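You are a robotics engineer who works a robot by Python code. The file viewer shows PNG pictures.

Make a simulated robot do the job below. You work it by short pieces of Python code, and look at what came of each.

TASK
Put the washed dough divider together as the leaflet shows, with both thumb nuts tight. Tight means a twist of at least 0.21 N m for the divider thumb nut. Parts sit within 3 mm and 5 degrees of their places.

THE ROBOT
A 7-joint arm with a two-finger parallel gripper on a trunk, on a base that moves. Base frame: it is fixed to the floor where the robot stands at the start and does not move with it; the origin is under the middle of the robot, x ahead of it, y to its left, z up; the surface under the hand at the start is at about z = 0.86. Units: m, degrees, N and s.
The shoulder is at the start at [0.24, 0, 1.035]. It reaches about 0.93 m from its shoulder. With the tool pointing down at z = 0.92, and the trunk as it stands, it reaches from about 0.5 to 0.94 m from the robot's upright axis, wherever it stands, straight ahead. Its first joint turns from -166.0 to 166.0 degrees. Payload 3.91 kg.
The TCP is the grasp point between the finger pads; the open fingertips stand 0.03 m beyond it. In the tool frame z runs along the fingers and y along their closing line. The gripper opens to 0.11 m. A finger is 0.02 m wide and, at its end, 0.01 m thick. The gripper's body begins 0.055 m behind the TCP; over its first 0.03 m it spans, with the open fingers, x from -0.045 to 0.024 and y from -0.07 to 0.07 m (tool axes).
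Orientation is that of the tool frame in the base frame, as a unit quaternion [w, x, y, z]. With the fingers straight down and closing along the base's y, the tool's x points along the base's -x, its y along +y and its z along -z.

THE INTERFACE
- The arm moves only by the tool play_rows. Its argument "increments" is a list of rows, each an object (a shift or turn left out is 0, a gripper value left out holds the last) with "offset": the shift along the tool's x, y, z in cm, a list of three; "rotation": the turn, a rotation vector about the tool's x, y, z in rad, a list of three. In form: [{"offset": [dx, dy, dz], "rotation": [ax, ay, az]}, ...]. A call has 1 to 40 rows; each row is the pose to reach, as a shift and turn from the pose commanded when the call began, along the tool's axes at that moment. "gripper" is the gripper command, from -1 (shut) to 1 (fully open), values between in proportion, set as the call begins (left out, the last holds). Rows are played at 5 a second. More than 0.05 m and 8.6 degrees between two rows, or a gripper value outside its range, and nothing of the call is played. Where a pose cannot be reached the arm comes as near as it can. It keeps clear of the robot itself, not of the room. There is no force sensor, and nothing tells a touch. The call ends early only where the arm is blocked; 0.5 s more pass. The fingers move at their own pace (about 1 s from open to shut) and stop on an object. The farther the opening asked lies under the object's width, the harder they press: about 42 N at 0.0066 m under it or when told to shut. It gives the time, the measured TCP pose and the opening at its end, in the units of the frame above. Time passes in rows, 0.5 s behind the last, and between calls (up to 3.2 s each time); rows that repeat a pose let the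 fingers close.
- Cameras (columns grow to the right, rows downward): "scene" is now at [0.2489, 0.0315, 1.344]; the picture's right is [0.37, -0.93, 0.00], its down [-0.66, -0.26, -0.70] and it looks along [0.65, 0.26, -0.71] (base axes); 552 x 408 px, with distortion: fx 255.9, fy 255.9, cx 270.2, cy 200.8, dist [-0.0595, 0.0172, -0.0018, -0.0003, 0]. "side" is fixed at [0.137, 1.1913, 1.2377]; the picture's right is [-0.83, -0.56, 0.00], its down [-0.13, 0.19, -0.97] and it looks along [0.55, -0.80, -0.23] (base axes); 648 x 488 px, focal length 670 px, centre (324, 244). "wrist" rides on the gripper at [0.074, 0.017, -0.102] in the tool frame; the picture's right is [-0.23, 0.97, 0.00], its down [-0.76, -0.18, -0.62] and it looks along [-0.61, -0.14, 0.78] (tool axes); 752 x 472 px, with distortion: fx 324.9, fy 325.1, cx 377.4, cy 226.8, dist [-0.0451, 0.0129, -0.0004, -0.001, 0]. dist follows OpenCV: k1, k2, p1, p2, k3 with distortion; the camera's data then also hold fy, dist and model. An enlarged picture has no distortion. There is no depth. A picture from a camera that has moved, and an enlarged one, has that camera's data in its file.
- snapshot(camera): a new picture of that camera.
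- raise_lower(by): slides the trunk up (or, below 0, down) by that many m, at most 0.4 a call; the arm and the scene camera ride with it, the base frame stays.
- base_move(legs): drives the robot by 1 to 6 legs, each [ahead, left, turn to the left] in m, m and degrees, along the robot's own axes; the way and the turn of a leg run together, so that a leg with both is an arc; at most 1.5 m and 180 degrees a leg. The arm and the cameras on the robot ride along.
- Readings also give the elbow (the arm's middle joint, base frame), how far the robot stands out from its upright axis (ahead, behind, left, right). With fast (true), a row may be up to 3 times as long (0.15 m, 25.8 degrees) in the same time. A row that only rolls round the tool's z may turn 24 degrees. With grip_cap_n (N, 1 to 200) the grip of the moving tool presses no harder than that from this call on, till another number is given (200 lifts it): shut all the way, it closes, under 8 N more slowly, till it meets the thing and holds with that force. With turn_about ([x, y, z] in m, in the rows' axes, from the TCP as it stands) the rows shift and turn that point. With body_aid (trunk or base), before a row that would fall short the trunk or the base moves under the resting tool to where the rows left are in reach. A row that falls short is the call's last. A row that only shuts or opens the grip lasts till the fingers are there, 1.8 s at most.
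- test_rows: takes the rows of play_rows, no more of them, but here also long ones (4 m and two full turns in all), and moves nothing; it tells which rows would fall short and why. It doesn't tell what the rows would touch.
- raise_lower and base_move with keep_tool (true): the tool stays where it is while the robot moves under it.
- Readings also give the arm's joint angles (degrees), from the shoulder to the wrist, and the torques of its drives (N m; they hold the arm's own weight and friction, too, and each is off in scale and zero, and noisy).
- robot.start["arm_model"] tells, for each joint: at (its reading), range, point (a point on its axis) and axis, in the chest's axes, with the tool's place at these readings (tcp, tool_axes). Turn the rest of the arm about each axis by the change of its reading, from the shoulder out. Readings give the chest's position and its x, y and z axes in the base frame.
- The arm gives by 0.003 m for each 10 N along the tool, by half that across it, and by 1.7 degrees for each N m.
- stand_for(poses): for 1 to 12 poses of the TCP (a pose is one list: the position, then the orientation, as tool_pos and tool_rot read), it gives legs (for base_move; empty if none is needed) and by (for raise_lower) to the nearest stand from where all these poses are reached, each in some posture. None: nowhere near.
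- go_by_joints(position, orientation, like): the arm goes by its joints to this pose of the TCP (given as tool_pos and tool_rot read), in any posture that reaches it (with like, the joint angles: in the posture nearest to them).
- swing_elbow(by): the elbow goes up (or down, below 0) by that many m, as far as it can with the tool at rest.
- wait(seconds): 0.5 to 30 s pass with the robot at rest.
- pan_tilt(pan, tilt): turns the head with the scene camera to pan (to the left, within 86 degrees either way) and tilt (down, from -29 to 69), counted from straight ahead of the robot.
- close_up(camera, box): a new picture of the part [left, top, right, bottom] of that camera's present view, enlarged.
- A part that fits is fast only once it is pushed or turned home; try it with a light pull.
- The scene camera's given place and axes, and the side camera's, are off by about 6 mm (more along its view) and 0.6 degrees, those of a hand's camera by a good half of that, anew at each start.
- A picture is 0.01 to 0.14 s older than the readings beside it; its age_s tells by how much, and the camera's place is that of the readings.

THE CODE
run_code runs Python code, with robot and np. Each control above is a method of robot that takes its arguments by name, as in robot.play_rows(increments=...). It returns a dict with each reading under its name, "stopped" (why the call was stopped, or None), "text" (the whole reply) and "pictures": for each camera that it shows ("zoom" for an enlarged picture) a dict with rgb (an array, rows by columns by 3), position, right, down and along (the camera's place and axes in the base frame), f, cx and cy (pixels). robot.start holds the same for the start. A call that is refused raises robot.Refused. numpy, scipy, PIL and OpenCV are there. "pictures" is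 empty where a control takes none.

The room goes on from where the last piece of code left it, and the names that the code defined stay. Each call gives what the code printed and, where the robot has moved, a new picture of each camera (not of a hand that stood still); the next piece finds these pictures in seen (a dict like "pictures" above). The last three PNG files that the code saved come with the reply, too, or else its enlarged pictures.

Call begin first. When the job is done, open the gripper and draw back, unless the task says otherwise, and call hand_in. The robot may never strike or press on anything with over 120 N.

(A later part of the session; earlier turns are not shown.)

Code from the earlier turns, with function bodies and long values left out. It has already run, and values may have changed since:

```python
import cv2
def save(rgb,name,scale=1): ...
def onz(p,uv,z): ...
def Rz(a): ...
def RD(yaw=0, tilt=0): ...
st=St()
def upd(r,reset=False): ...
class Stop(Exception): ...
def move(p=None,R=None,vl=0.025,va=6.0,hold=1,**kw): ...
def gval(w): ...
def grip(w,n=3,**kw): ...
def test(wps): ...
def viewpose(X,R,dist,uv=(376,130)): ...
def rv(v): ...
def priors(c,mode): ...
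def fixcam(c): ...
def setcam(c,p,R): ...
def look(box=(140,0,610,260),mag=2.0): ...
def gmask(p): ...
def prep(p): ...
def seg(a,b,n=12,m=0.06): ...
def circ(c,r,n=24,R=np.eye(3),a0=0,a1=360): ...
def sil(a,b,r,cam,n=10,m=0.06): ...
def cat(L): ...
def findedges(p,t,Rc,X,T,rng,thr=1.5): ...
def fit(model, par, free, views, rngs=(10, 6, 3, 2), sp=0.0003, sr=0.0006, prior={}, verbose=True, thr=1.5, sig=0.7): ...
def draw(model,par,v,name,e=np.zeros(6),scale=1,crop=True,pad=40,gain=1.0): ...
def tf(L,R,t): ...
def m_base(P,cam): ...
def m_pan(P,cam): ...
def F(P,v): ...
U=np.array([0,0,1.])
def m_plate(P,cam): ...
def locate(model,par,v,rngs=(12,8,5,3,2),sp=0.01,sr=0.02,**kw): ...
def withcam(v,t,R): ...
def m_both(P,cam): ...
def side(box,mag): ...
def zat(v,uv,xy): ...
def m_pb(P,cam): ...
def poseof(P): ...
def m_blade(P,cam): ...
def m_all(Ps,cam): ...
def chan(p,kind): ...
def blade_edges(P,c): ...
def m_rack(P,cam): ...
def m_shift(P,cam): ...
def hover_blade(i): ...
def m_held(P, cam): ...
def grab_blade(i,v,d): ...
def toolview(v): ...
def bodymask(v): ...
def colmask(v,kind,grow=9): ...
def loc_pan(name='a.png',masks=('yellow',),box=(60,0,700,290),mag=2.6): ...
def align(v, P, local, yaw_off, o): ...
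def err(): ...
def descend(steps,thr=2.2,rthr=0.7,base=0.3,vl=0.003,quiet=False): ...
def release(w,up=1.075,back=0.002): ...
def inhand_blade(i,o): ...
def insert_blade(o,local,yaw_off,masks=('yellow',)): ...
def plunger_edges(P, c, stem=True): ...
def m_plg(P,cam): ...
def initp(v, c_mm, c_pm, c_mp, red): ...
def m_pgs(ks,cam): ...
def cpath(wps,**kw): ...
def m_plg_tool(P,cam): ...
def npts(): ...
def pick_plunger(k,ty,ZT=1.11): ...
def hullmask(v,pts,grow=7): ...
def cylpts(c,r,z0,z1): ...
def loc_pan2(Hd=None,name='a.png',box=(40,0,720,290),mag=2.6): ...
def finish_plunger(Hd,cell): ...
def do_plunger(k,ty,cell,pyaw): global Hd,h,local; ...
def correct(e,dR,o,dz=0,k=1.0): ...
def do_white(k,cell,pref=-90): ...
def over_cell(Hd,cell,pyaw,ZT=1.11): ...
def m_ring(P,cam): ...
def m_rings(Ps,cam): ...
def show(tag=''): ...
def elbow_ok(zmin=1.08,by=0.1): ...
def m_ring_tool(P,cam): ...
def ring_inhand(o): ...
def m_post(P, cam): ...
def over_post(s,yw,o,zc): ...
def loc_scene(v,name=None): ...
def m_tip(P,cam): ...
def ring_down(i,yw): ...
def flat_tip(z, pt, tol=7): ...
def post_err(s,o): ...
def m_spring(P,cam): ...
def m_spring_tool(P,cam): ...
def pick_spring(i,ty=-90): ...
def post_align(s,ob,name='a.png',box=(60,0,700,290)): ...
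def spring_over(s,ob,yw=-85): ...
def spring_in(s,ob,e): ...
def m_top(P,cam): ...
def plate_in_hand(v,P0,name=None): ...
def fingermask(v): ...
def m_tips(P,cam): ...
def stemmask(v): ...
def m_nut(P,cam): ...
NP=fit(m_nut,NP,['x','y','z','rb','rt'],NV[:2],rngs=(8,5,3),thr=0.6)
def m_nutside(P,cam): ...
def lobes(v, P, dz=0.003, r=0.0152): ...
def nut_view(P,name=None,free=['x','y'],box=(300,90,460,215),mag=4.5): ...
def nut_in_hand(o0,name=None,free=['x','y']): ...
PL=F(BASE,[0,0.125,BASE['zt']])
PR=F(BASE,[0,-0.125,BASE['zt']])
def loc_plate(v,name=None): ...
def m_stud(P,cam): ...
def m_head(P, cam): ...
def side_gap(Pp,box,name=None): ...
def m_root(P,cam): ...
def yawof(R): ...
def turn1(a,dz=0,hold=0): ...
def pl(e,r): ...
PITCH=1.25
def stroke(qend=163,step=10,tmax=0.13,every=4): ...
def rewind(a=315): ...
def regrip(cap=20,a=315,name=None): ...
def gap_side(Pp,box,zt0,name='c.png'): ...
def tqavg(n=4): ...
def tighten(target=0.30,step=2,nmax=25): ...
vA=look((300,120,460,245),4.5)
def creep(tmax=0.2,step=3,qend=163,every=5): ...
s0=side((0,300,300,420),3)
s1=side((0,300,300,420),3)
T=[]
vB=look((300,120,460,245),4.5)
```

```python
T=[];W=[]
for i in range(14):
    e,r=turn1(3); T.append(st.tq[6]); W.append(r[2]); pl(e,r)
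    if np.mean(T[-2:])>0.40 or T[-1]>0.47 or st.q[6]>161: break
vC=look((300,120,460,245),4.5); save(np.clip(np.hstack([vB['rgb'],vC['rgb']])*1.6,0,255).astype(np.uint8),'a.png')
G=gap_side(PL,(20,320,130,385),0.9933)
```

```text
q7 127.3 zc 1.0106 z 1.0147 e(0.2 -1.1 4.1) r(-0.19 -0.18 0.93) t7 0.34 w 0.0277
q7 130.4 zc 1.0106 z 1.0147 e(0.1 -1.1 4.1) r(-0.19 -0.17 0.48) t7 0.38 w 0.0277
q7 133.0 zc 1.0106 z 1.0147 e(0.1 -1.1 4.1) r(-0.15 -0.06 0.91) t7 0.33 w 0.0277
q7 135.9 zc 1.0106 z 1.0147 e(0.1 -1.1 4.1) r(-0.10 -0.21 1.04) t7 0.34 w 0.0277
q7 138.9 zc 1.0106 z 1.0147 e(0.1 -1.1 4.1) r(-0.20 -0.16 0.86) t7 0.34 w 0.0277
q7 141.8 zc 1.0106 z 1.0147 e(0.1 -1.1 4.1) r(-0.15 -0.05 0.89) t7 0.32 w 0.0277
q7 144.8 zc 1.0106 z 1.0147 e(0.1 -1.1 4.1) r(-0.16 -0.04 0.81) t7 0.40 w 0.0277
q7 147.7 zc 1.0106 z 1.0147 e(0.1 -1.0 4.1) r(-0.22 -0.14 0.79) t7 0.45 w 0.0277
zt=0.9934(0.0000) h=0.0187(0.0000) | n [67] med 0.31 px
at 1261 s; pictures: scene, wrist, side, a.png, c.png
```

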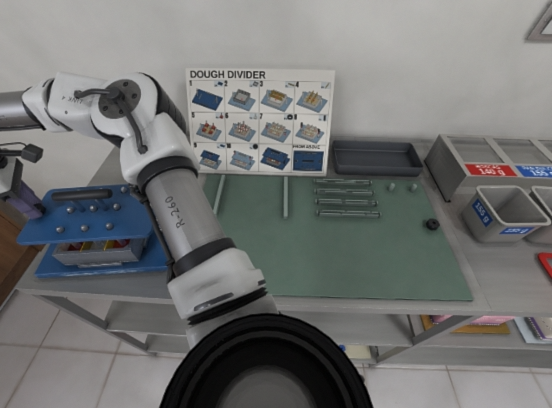

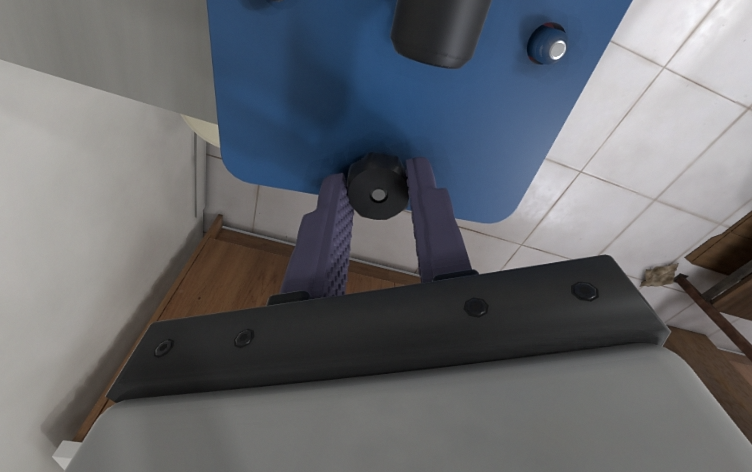

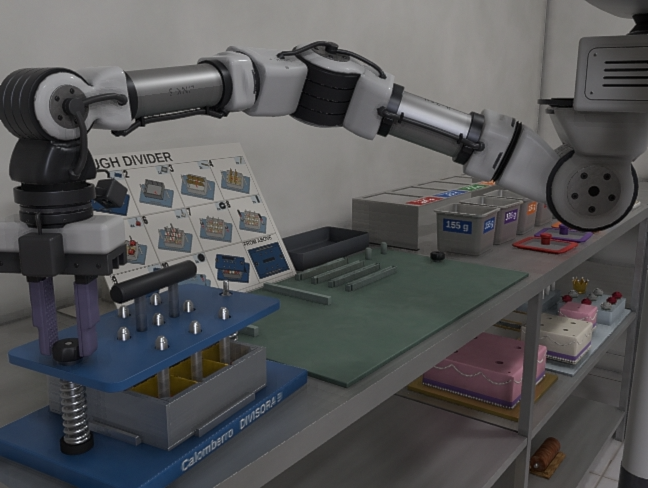

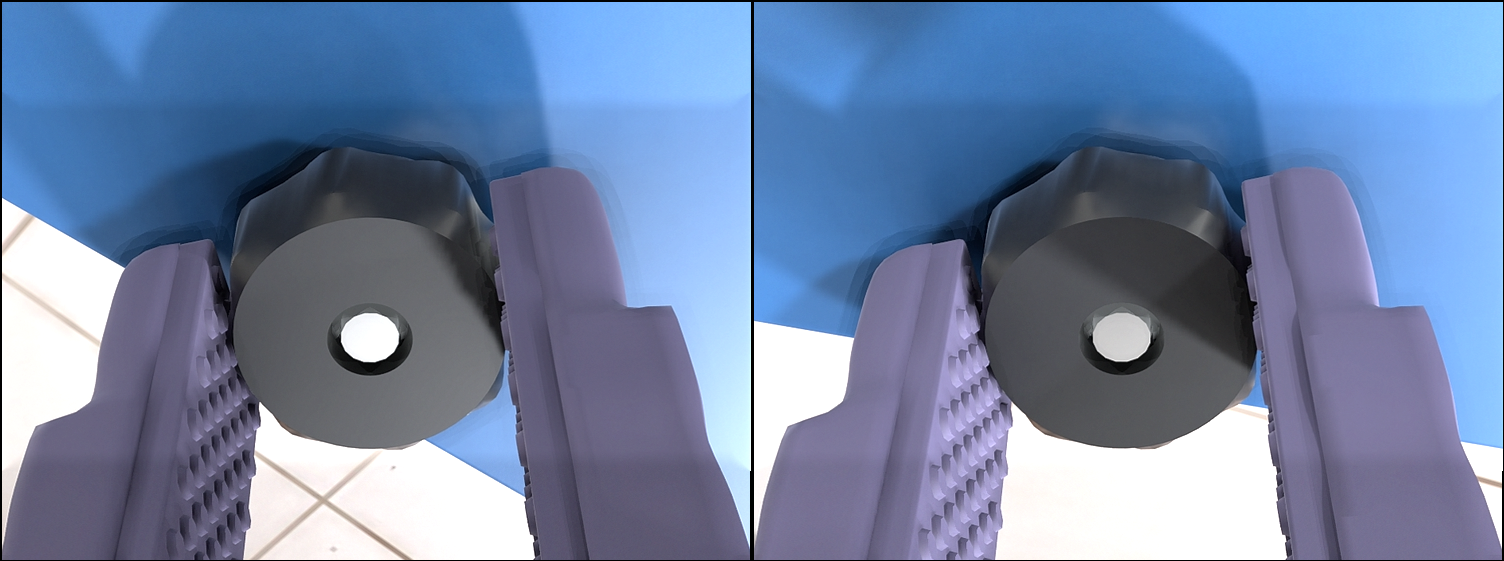

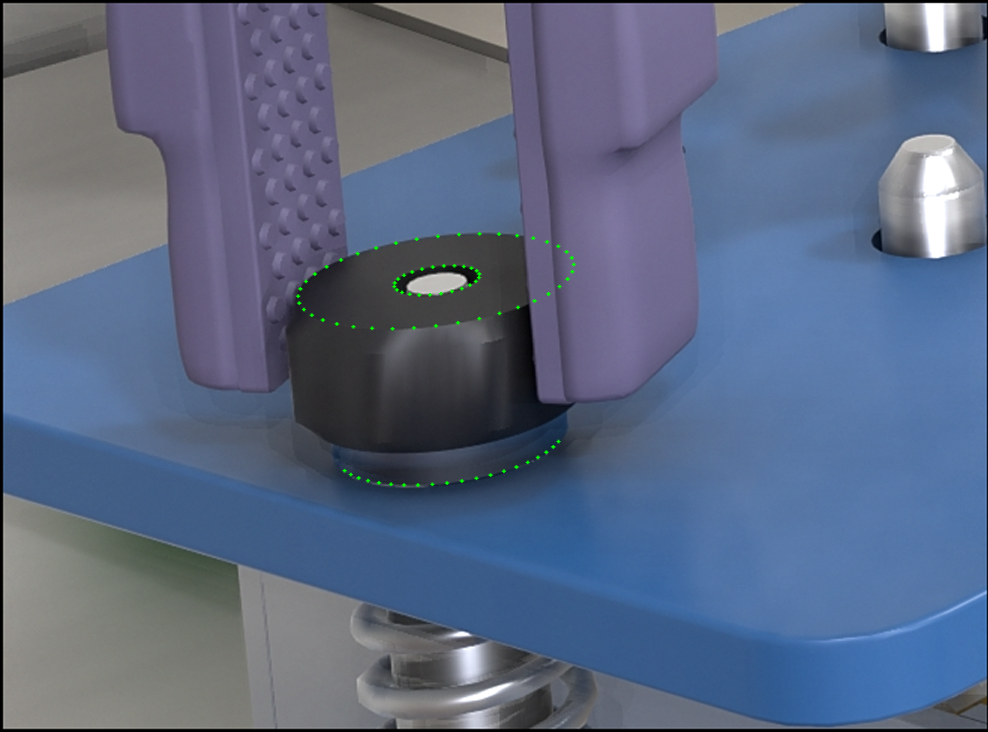

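```python
grip(0.048,n=5); move(st.pc+U*0.03,vl=0.008,hold=0)
def resync(n=6,dz=0.008,da=0):
    E=[];A=[]
    for i in range(n):
        move(st.pc+U*dz,Rz(da)@st.Rc,hold=2); e,a=err(); E.append(e);A.append(a)
    e=np.mean(E,0)/1000; a=np.mean(A,0); print('bias',e*1000,np.std(E,0),a,np.std(A,0))
    st.pc=st.pc+e; st.Rc=rv(np.radians(a))@st.Rc
resync(8,0.009,12); show()
s=side((0,300,300,420),3); save(np.clip(s['rgb']*1.4,0,255).astype(np.uint8),'b.png')
N2=np.array([0.745,-0.118,0.885]); y0=yawof(st.Rc); print(y0)
p,R=viewpose(N2,RD(-60),0.21,(376,130)); print(p)
W=[([0.69,0.60,1.12],RD(-110)),([0.70,0.25,1.10],RD(-75)),(p*[1,1,0]+U*1.08,R)]
print(test(W))
```

```text
bias [0.1809 0.1941 4.3913] [0.5333 0.554  0.4343] [ 0.023  -0.115   0.1061] [0.1004 0.0755 0.0603]
 p [0.6849 0.8244 1.1165] err mm [-0.9  0.2 -0.5] deg [ 0.09  0.15 -0.  ] w 0.0479 q [-24.6 111.7 -91.6  59.9 -70.3  99.3  51.2] stop None
    elbow [0.6272, 0.472, 1.2509]
-145.19386868639725
[ 0.7468 -0.1196  0.975 ]
every row is in reach
at 1277 s; pictures: scene, wrist, side, b.png
```

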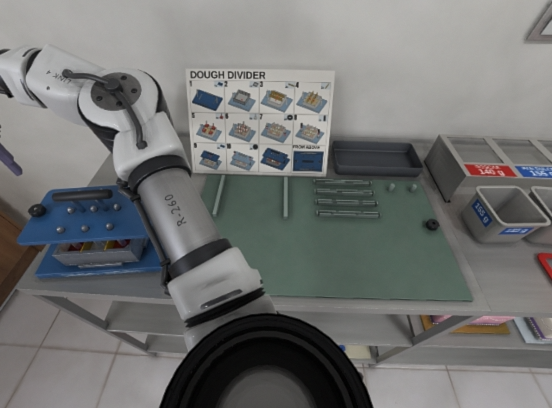

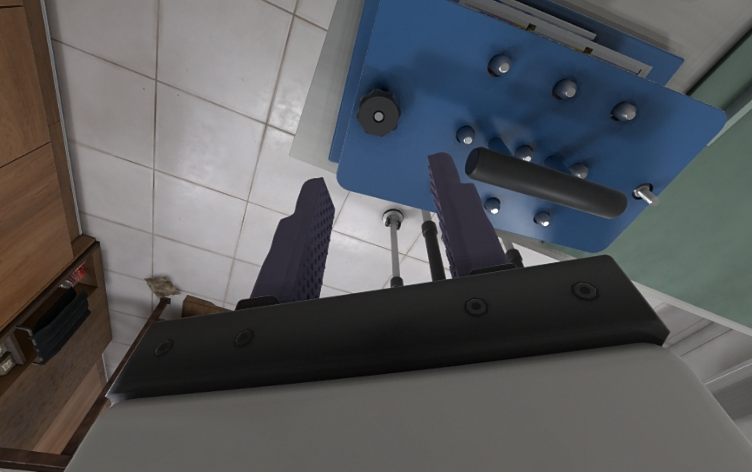

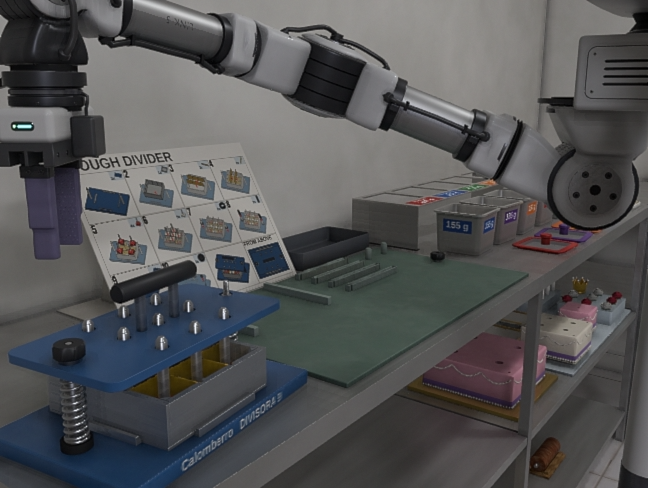

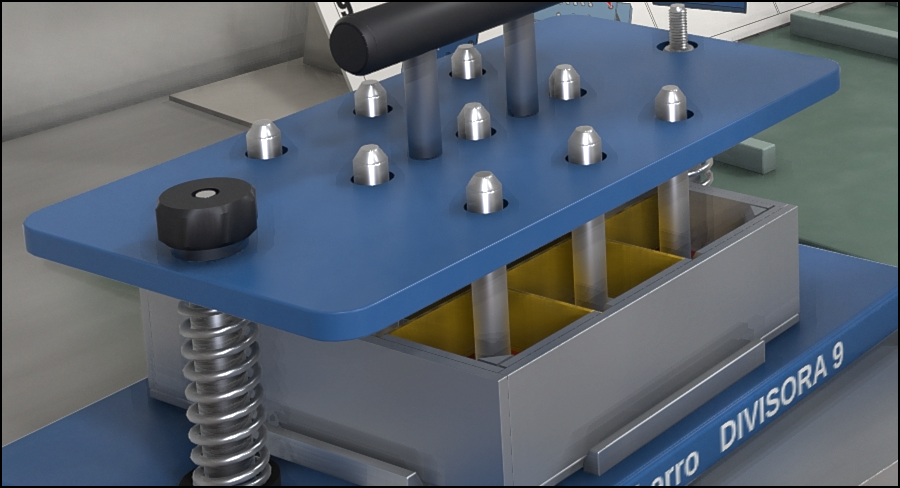

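```python
cpath(W[:2],gripper=gval(0.06)); elbow_ok(1.15); show()
cpath(W[2:],hold=1); elbow_ok(1.15); show()
```

```text
p [0.6998 0.2505 1.1001] err mm [-0.2  0.5  0.1] deg [-0.18  0.14  0.11] w 0.0598 q [ 72.8 104.1 -66.9 122.5 -65.3 101.1 -49.8] stop None
    elbow [0.4728, -0.0203, 1.2237]
 p [ 0.7447 -0.1193  1.0805] err mm [-2.1  0.3  0.5] deg [ 0.11  0.2  -0.41] w 0.0598 q [  85.6  103.2  -80.8   76.4  -79.   102.1 -126.5] stop None
    elbow [0.4032, -0.0443, 1.2036]
at 1287 s; pictures: scene, wrist, side
```

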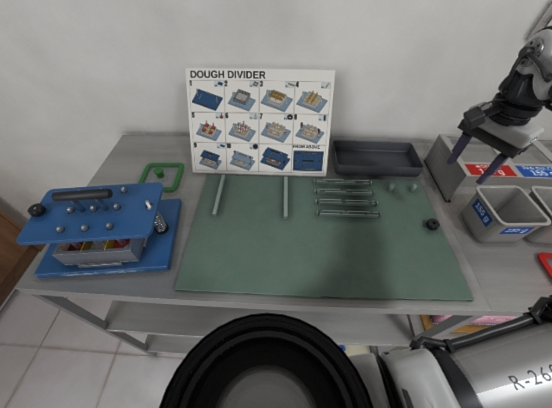

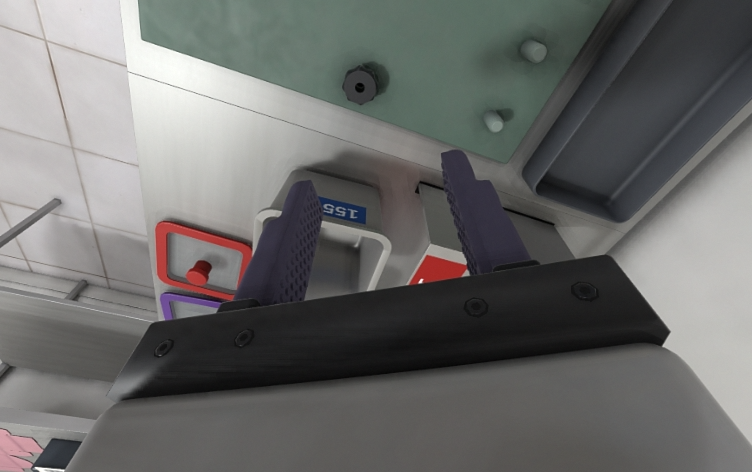

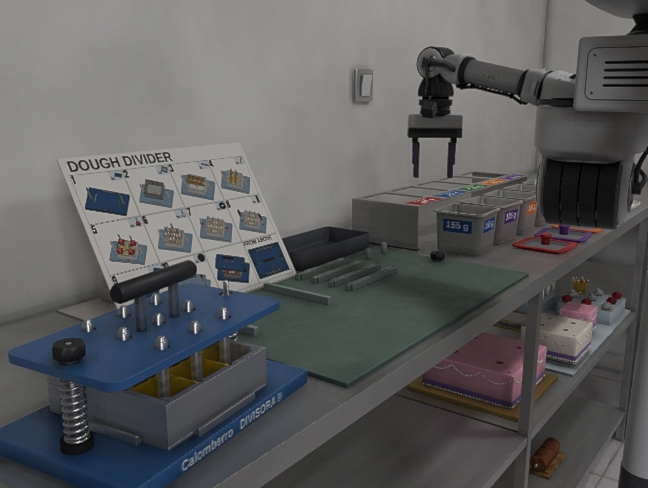

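```python
v=bodymask(look((300,45,425,125),6)); 
X=onz(seen['wrist'],np.array([360.,88]),0.8883); print(X)
g=cv2.GaussianBlur(v['rgb'].astype(np.float32).sum(2),(0,0),8); iy,ix=np.unravel_index(np.argmin(g[20:-20,20:-20]),g[20:-20,20:-20].shape); X=onz(v,np.array([ix+20.,iy+20.]),0.8883); print(X)
NP2=dict(NP,x=X[0],y=X[1]); NP2=fit(m_nut,NP2,['x','y'],[v],rngs=(16,8,4,3),sp=0,thr=0.6); draw(m_nut,NP2,v,'b.png',crop=False,gain=1.6)
X=np.array([NP2['x'],NP2['y'],0.885]); p,R=viewpose(X,RD(-70),0.19,(376,130))
cpath([(p+U*0.04,R),(p,R)],vl=0.018,hold=2); elbow_ok(); show()
Q,o,v=nut_view(NP2,'a.png',box=(300,80,450,175),mag=5); NP2=Q; print(lobes(v,NP2))
```

```text
[ 0.7305 -0.1286  0.8883]
[ 0.7291 -0.1222  0.8883]
x=0.7293(0.0000) y=-0.1242(0.0000) | n [55] med 0.18 px
 p [ 0.7298 -0.1348  0.9569] err mm [-1.9 -1.3  0.4] deg [ 0.13  0.19 -0.05] w 0.0598 q [  89.6   94.3  -88.3   82.4  -85.9   92.4 -116.8] stop None
    elbow [0.3794, -0.0562, 1.1458]
x=0.7291(0.0000) y=-0.1231(0.0000) | n [58] med 0.09 px
nut top in tool mm [10.9105  2.552  68.4686]
(np.float64(18.402188038988168), np.float64(0.6673343422773574), np.float64(0.014049999999999997), np.float64(0.016199999999999985))
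at 1291 s; pictures: scene, wrist, side, b.png, a.png
```

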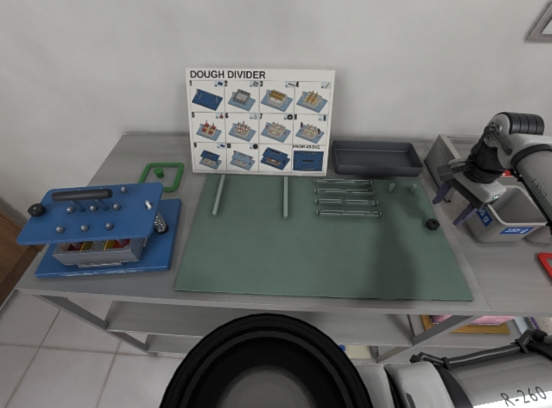

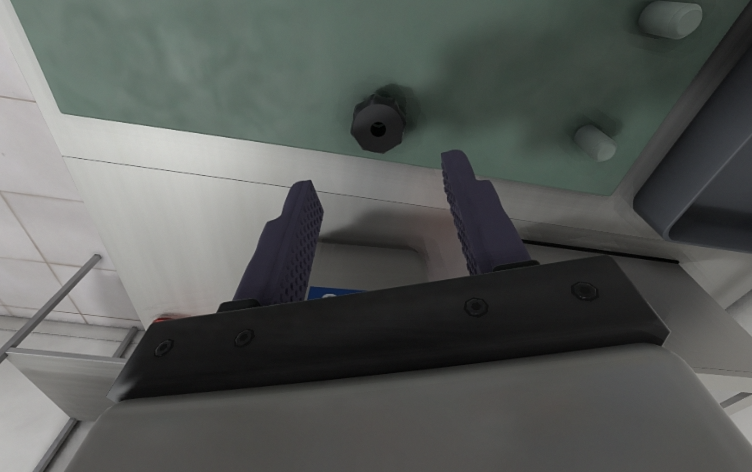

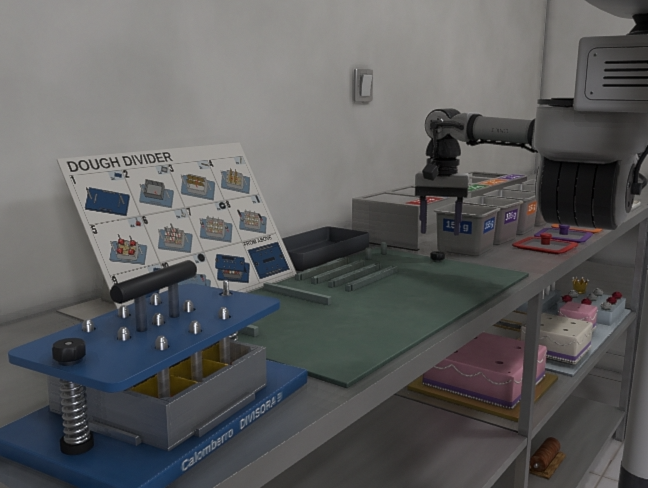

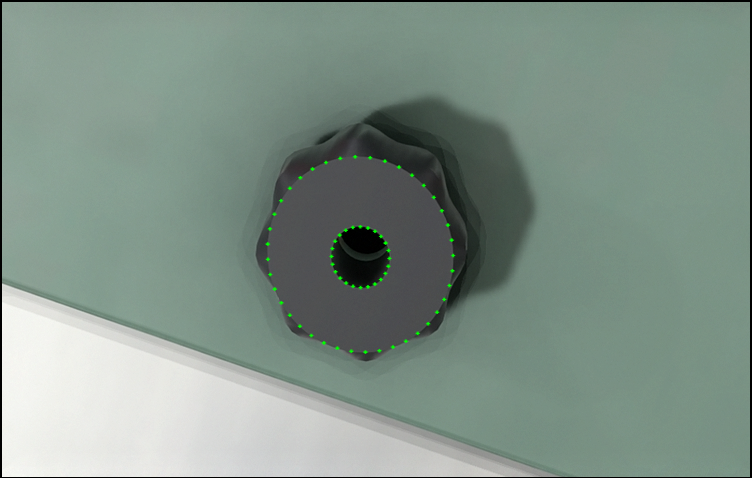

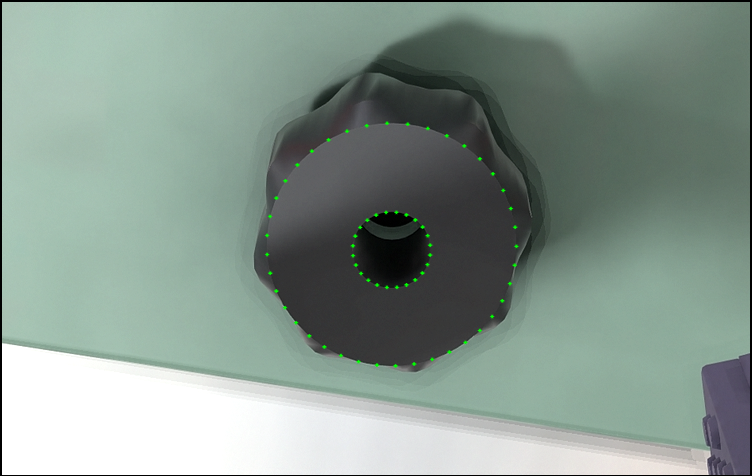

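```python
Rg=RD(-94.1); pg=np.array([NP2['x']+0.0005,NP2['y']+0.0005,0.8883+0.0158])
cpath([(pg+U*0.04,Rg)],gripper=gval(0.05)); move(pg+U*0.006,vl=0.01,hold=2); show(); elbow_ok()
Q,o,v=nut_view(NP2,None,box=(300,110,460,235),free=['x','y','z'])
if np.hypot(o[0],o[1])>0.004 or abs(o[2]-0.022)>0.003: raise Stop('nut not where expected')
d=st.Rc@(o-[0.0001,0.0003,0.0150]); move(st.pc+d*[0.8,0.8,1],vl=0.003,hold=3)
Q,o,v=nut_view(Q,'b.png',box=(300,120,460,245),free=['x','y','z'])
if np.hypot(o[0],o[1])<0.0012:
    grip(0.036,n=3,grip_cap_n=30); grip(0.0,n=7); show()
    move(st.pc+U*0.04,vl=0.006,hold=2); show()
    on,Pn=nut_in_hand([0,0,0.0148],'a.png',['x','y','z','rx','ry'])
```

```text
p [ 0.7266 -0.1221  0.9111] err mm [-3.   0.5  1. ] deg [ 0.   0.  -0.2] w 0.0504 q [ 90.6  91.6 -91.9  85.8 -88.3  88.3 -90.3] stop None
    elbow [0.3696, -0.059, 1.1264]
x=0.7294(0.0000) y=-0.1230(0.0001) z=0.8873(0.0001) | n [55] med 0.08 px
nut top in tool mm [-0.4248  1.7862 23.1162]
x=0.7293(0.0000) y=-0.1235(0.0001) z=0.8876(0.0001) | n [55] med 0.09 px
nut top in tool mm [-0.8658  0.7671 14.0235]
 p [ 0.7271 -0.1224  0.9012] err mm [-3.6  0.8 -0.8] deg [ 0.   0.  -0.2] w 0.0302 q [ 90.4  90.9 -92.5  85.7 -88.9  87.7 -90.3] stop None
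    elbow [0.3724, -0.0571, 1.1193]
 p [ 0.728  -0.1227  0.942 ] err mm [-2.7  0.5  0. ] deg [ 0.   0.  -0.2] w 0.0302 q [ 90.5  94.  -89.9  85.4 -86.   90.5 -90.6] stop None
    elbow [0.3722, -0.0581, 1.1409]
x=-0.0009(0.0002) y=0.0003(0.0000) z=0.0140(0.0003) rx=-0.1303(0.2376) ry=-0.1042(0.3126) | n [52] med 0.11 px
at 1303 s; pictures: scene, wrist, side, b.png, a.png
```

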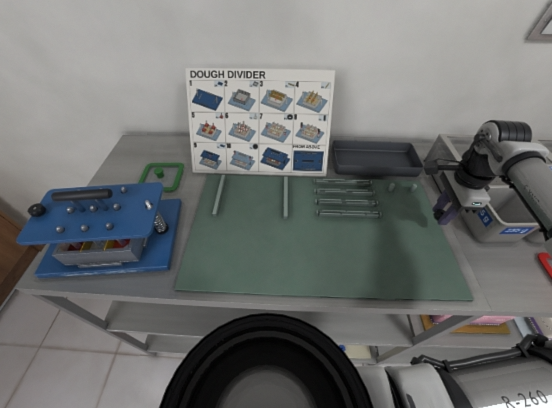

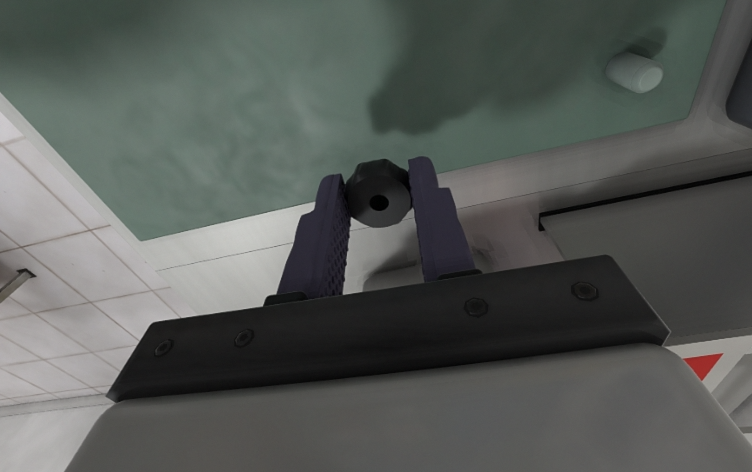

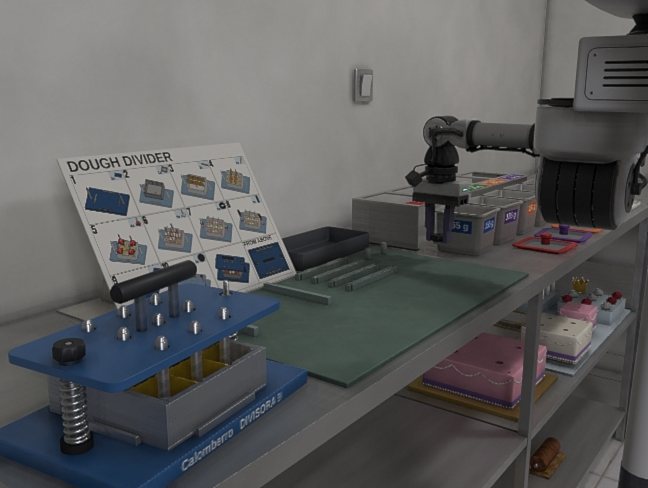

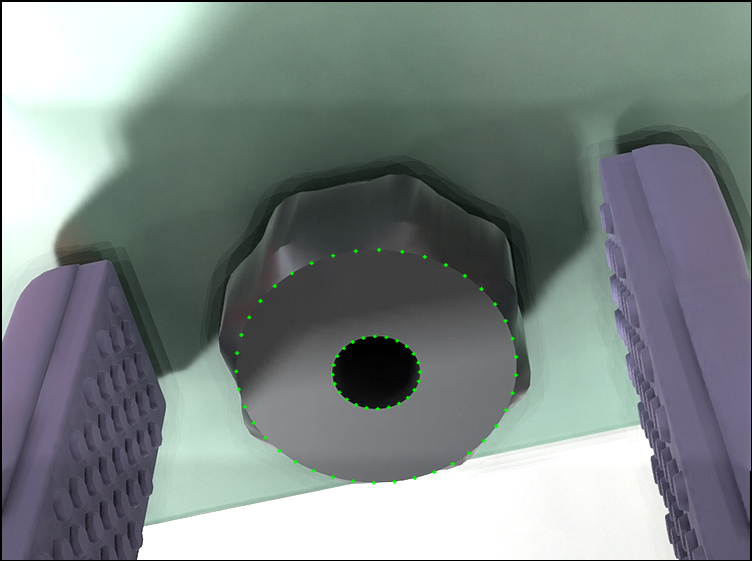

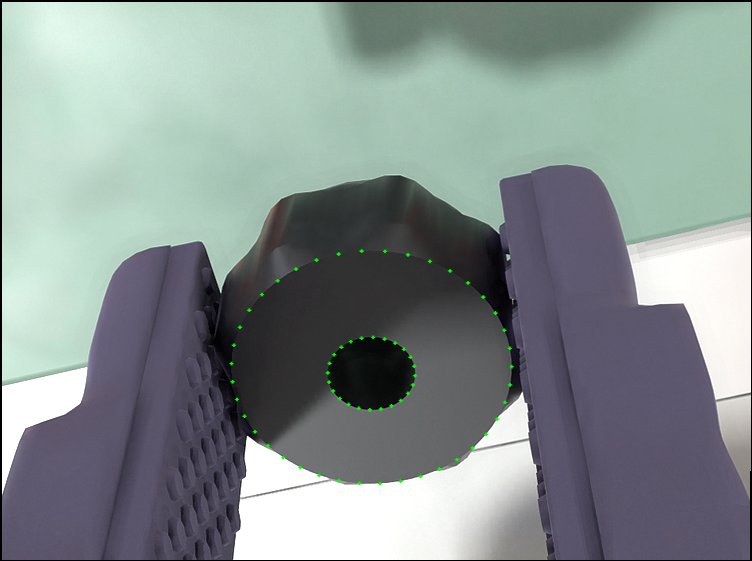

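```python
Rs=RD(60)
cpath([(st.pc*[1,1,0]+U*1.08,st.Rc),([0.71,0.25,1.10],RD(-30))],vl=0.025); elbow_ok(1.15); show()
pp=PR*[1,1,0]-Rs@(on*[1,1,0])
cpath([(pp+U*1.10,Rs)],vl=0.025); elbow_ok(1.15); show()
move(pp+U*1.055,vl=0.012,hold=3); show()
def side_gap(Pp,box,name=None):
    s=side(box,6); prep(s); cam=np.array(s['position']); d=Pp-cam; d[2]=0; d/=np.linalg.norm(d); u=np.cross(U,d)
    c=st.p+st.Rc@on; yaw=yawof(st.Rc)
    def m(P,cam):
        a=Pp+u*P['a']; b=c+u*P['b']
        return m_stud(dict(x=a[0],y=a[1],z0=0.978,z1=0.987,r=P['r']),cam)+m_head(dict(x=b[0],y=b[1],z=c[2]-0.001,ph=yaw+22.5,dr=P['dr']),cam)
    P=fit(m,dict(a=0,b=0,r=0.0039,dr=0),['a','b','r','dr'],[s],rngs=(14,8,4),sp=0,thr=0.8,prior=dict(r=0.0002,dr=0.0003))
    if name: draw(m,P,s,name,crop=False,gain=1.5,scale=1.5)
    e=((Pp+u*P['a'])-(c+u*P['b']))@u; print('side: post-nut mm %.2f along'%(e*1000),u); return e,u
e,u=side_gap(PR,(185,240,270,305),'c.png')
z=bodymask(look((330,110,430,175),6)); c=z['fp']+z['fR']@on; print(c,PR)
def m_ax(P,cam): return [circ([P['x'],P['y'],0.9745],0.006,30),circ([P['x'],P['y'],0.9936],0.0029,20)]+m_stud(dict(P,z0=0.975,z1=0.991,r=0.004),cam)
draw(m_ax,dict(x=c[0],y=c[1]),z,'b.png',crop=False,gain=1.1)
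```

```text
p [0.7092 0.2487 1.0996] err mm [-0.8 -1.3 -0.4] deg [-0.08  0.14 -0.13] w 0.0302 q [ 72.8 106.6 -68.8 120.7 -64.6  98.9 -96.6] stop None
    elbow [0.4732, -0.0157, 1.2367]
 p [0.7081 0.5733 1.0992] err mm [ 0.4 -0.6 -0.8] deg [-0.06  0.1   0.  ] w 0.0302 q [  19.   105.3  -73.7  104.8  -70.6  101.3 -149.8] stop None
    elbow [0.6739, 0.2219, 1.2245]
 p [0.7068 0.5728 1.0561] err mm [-0.9 -1.1  1.1] deg [-0.06  0.1  -0.25] w 0.0302 q [  19.6  102.   -77.5  108.3  -74.4   97.8 -148.6] stop None
    elbow [0.6826, 0.2201, 1.2026]
a=0.0000(0.0000) b=-0.0009(0.0000) r=0.0038(0.0000) dr=0.0011(0.0000) | n [44] med 0.16 px
side: post-nut mm 2.34 along [ 0.7357  0.6773 -0.    ]
[0.7075 0.5744 1.0413] [0.7079 0.5748 0.9936]
at 1315 s; pictures: scene, wrist, side, c.png, b.png
```

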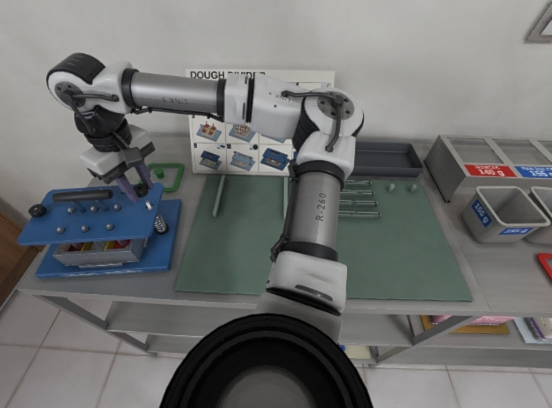

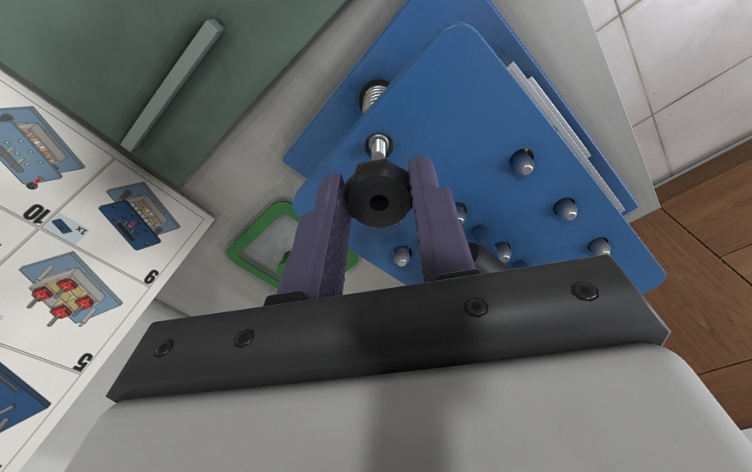

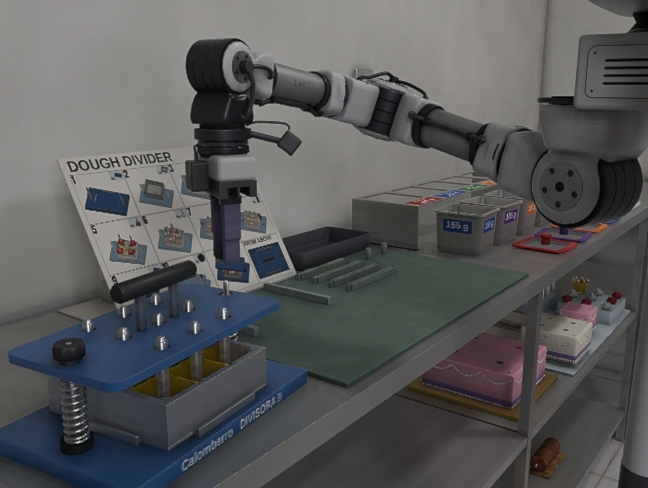

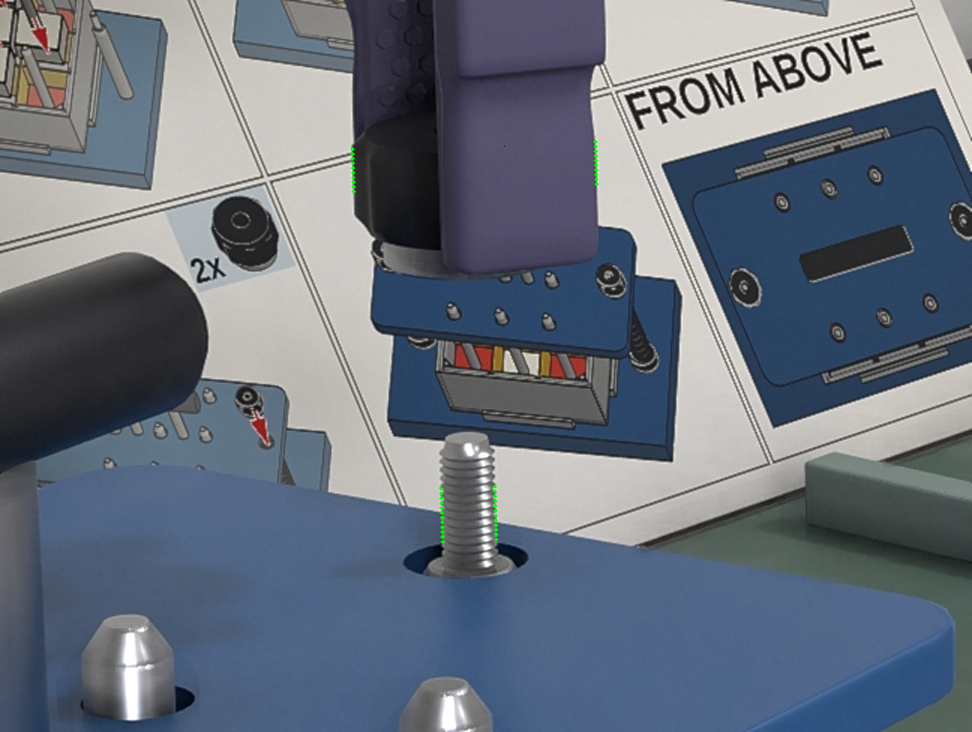

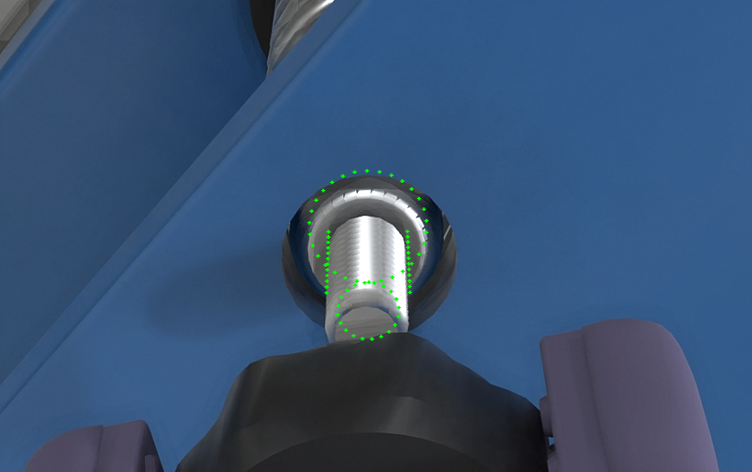

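```python
def side_gap1(Pp,box,name=None):
    s=side(box,6); prep(s); cam=np.array(s['position']); d=Pp-cam; d[2]=0; d/=np.linalg.norm(d); u=np.cross(U,d)
    c=st.p+st.Rc@on; yaw=yawof(st.Rc)
    def m(P,cam):
        a=Pp+u*P['a']; b=c+u*P['b']
        return m_stud(dict(x=a[0],y=a[1],z0=0.978,z1=0.984,r=0.0038),cam)+m_head(dict(x=b[0],y=b[1],z=c[2]-0.001,ph=yaw+22.5,dr=0),cam)[1:]
    P=fit(m,dict(a=0,b=0),['a','b'],[s],rngs=(14,8,4),sp=0,thr=0.8)
    if name: draw(m,P,s,name,crop=False,gain=1.5,scale=1.5)
    e=((Pp+u*P['a'])-(c+u*P['b']))@u; print('side: post-nut mm %.2f along'%(e*1000),u); return e,u
side_gap1(PR,(185,240,270,305))
move(st.pc+[0.0008,0.0010,-0.024],vl=0.005,hold=3); show()
e,u=side_gap1(PR,(185,250,270,315),'c.png')
z=bodymask(look((330,130,430,195),6)); c=z['fp']+z['fR']@on; print(c,PR)
draw(m_root,dict(x=c[0],y=c[1]),z,'b.png',crop=False,gain=1.2)
```

```text
a=0.0000(0.0000) b=0.0002(0.0000) | n [34] med 0.20 px
side: post-nut mm 1.25 along [ 0.7357  0.6773 -0.    ]
 p [0.7078 0.5752 1.0303] err mm [-0.7  0.3 -0.7] deg [ 0.04  0.16 -0.16] w 0.0302 q [  19.6  100.3  -79.8  109.2  -76.8   96.1 -148.4] stop None
    elbow [0.6823, 0.2184, 1.1881]
a=0.0000(0.0000) b=0.0001(0.0000) | n [34] med 0.20 px
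side: post-nut mm -1.04 along [ 0.7357  0.6773 -0.    ]
[0.7082 0.576  1.0169] [0.7079 0.5748 0.9936]
at 1317 s; pictures: scene, wrist, side, c.png, b.png
```

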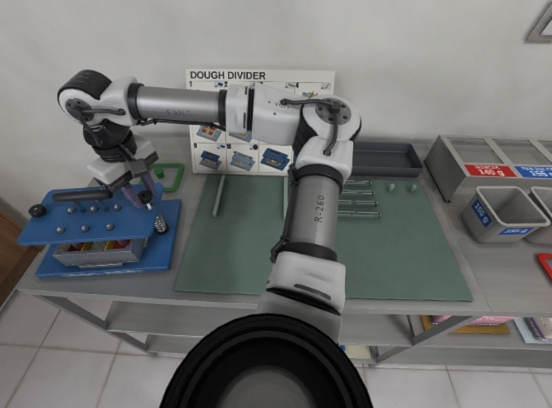

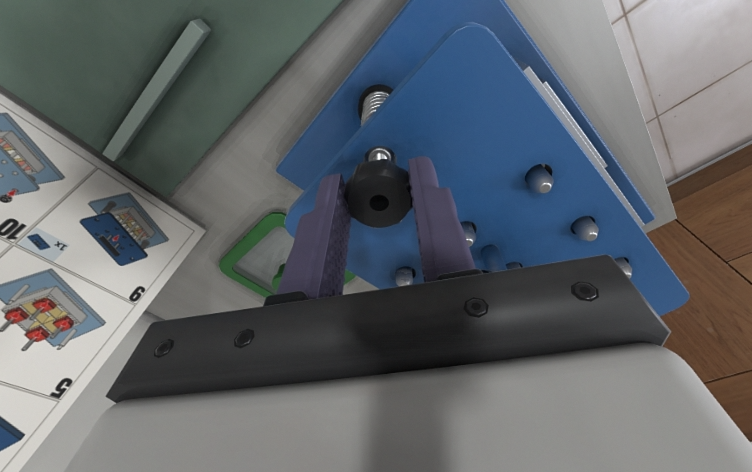

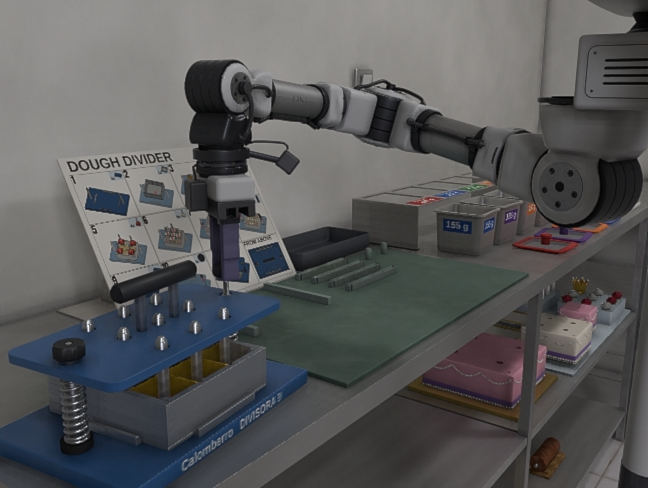

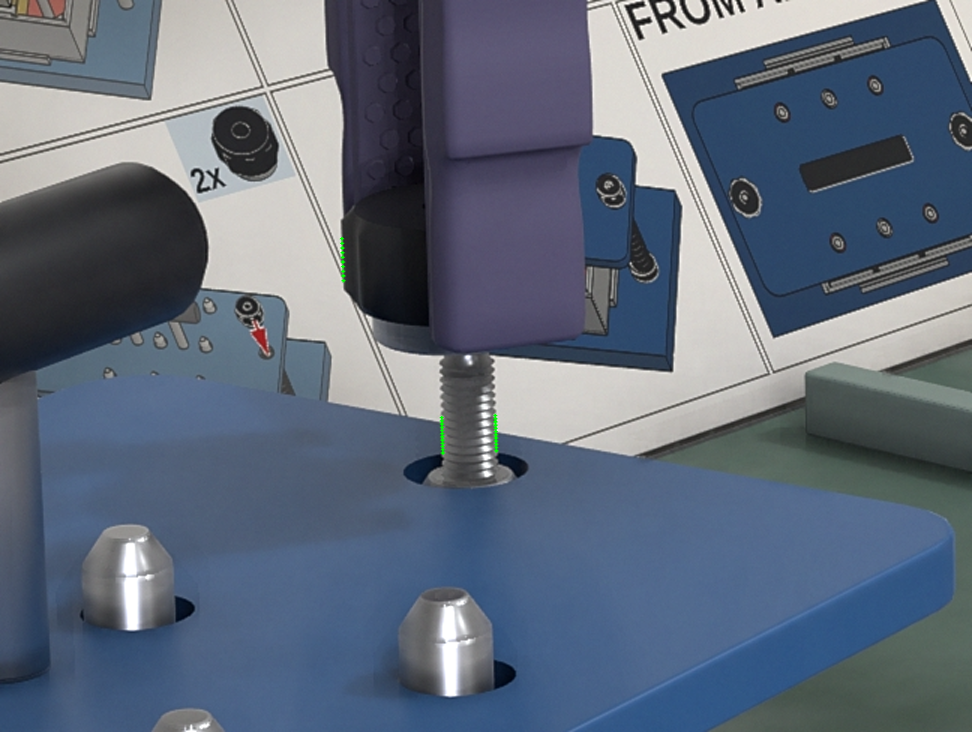

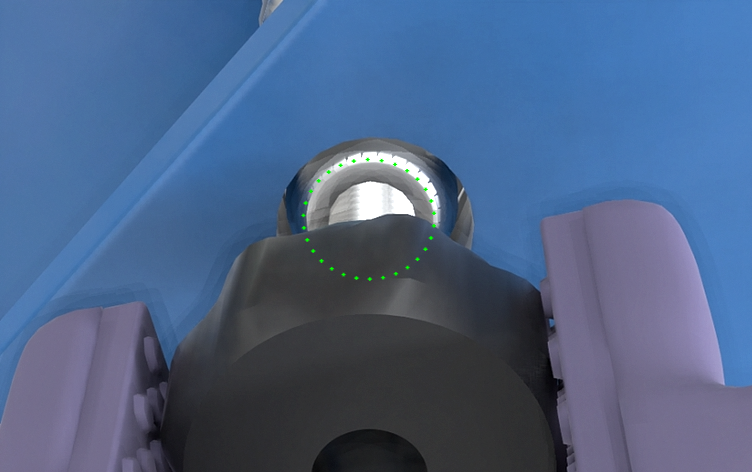

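```python
move(st.pc+[-0.0005,-0.0005,-0.001],hold=3); e,u=side_gap1(PR,(185,250,270,315))
if abs(e)>0.00055:
    move(st.pc+u*e*0.5-U*0.0005,hold=3); e,u=side_gap1(PR,(185,250,270,315))
z=bodymask(look((330,130,430,195),6)); c=z['fp']+z['fR']@on; print(c,PR)
draw(m_root,dict(x=c[0],y=c[1]),z,'b.png',crop=False,gain=1.2)
if abs(e)<0.0006:
    for i in range(13):
        ok=descend([1.5],base=0.0,thr=1.8)
        if not ok: break
    show(); print(st.tq)
    e,u=side_gap1(PR,(185,250,270,315),'c.png'); nut_in_hand(on,'a.png',['x','y','z','rx','ry'])
```

```text
a=0.0000(0.0000) b=-0.0003(0.0000) | n [34] med 0.17 px
side: post-nut mm -0.30 along [ 0.7357  0.6773 -0.    ]
[0.7079 0.5759 1.0158] [0.7079 0.5748 0.9936]
z1.0285 e(-0.1 -0.4 -0.7) r(-0.11 0.20 -0.16)
z1.0270 e(-1.1 0.3 -0.7) r(-0.11 0.20 -0.16)
z1.0255 e(0.0 0.6 -1.2) r(-0.06 0.10 -0.10)
z1.0240 e(-1.0 -0.7 -1.4) r(-0.06 0.10 -0.25)
z1.0225 e(-1.1 0.7 0.4) r(0.00 0.00 0.00)
z1.0210 e(-0.3 -0.5 -0.7) r(0.00 0.00 0.00)
z1.0195 e(-0.6 -0.3 0.0) r(0.04 0.16 -0.16)
z1.0180 e(0.6 0.1 0.3) r(-0.11 0.20 -0.16)
z1.0165 e(0.4 0.0 0.6) r(-0.11 0.20 -0.16)
z1.0150 e(0.5 -0.5 1.6) r(-0.06 0.10 -0.16)
z1.0135 e(0.4 -0.6 3.0) r(-0.06 0.10 -0.16) 
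CONTACT
 p [0.7084 0.5738 1.0165] err mm [ 0.4 -0.6  3. ] deg [-0.06  0.1  -0.16] w 0.0302 q [  19.8   99.2  -81.3  110.1  -78.3   94.9 -148.1] stop None
    elbow [0.6848, 0.2167, 1.1835]
[-1.2  12.11  7.77 -0.43 -0.11  0.02 -0.1 ]
a=0.0002(0.0000) b=-0.0006(0.0000) | n [22] med 0.08 px
side: post-nut mm 0.28 along [ 0.7357  0.6773 -0.    ]
x=-0.0007(0.0002) y=0.0003(0.0000) z=0.0140(0.0003) rx=0.0146(0.2205) ry=0.0372(0.2972) | n [54] med 0.12 px
at 1324 s; pictures: scene, wrist, side, b.png, c.png, a.png
```

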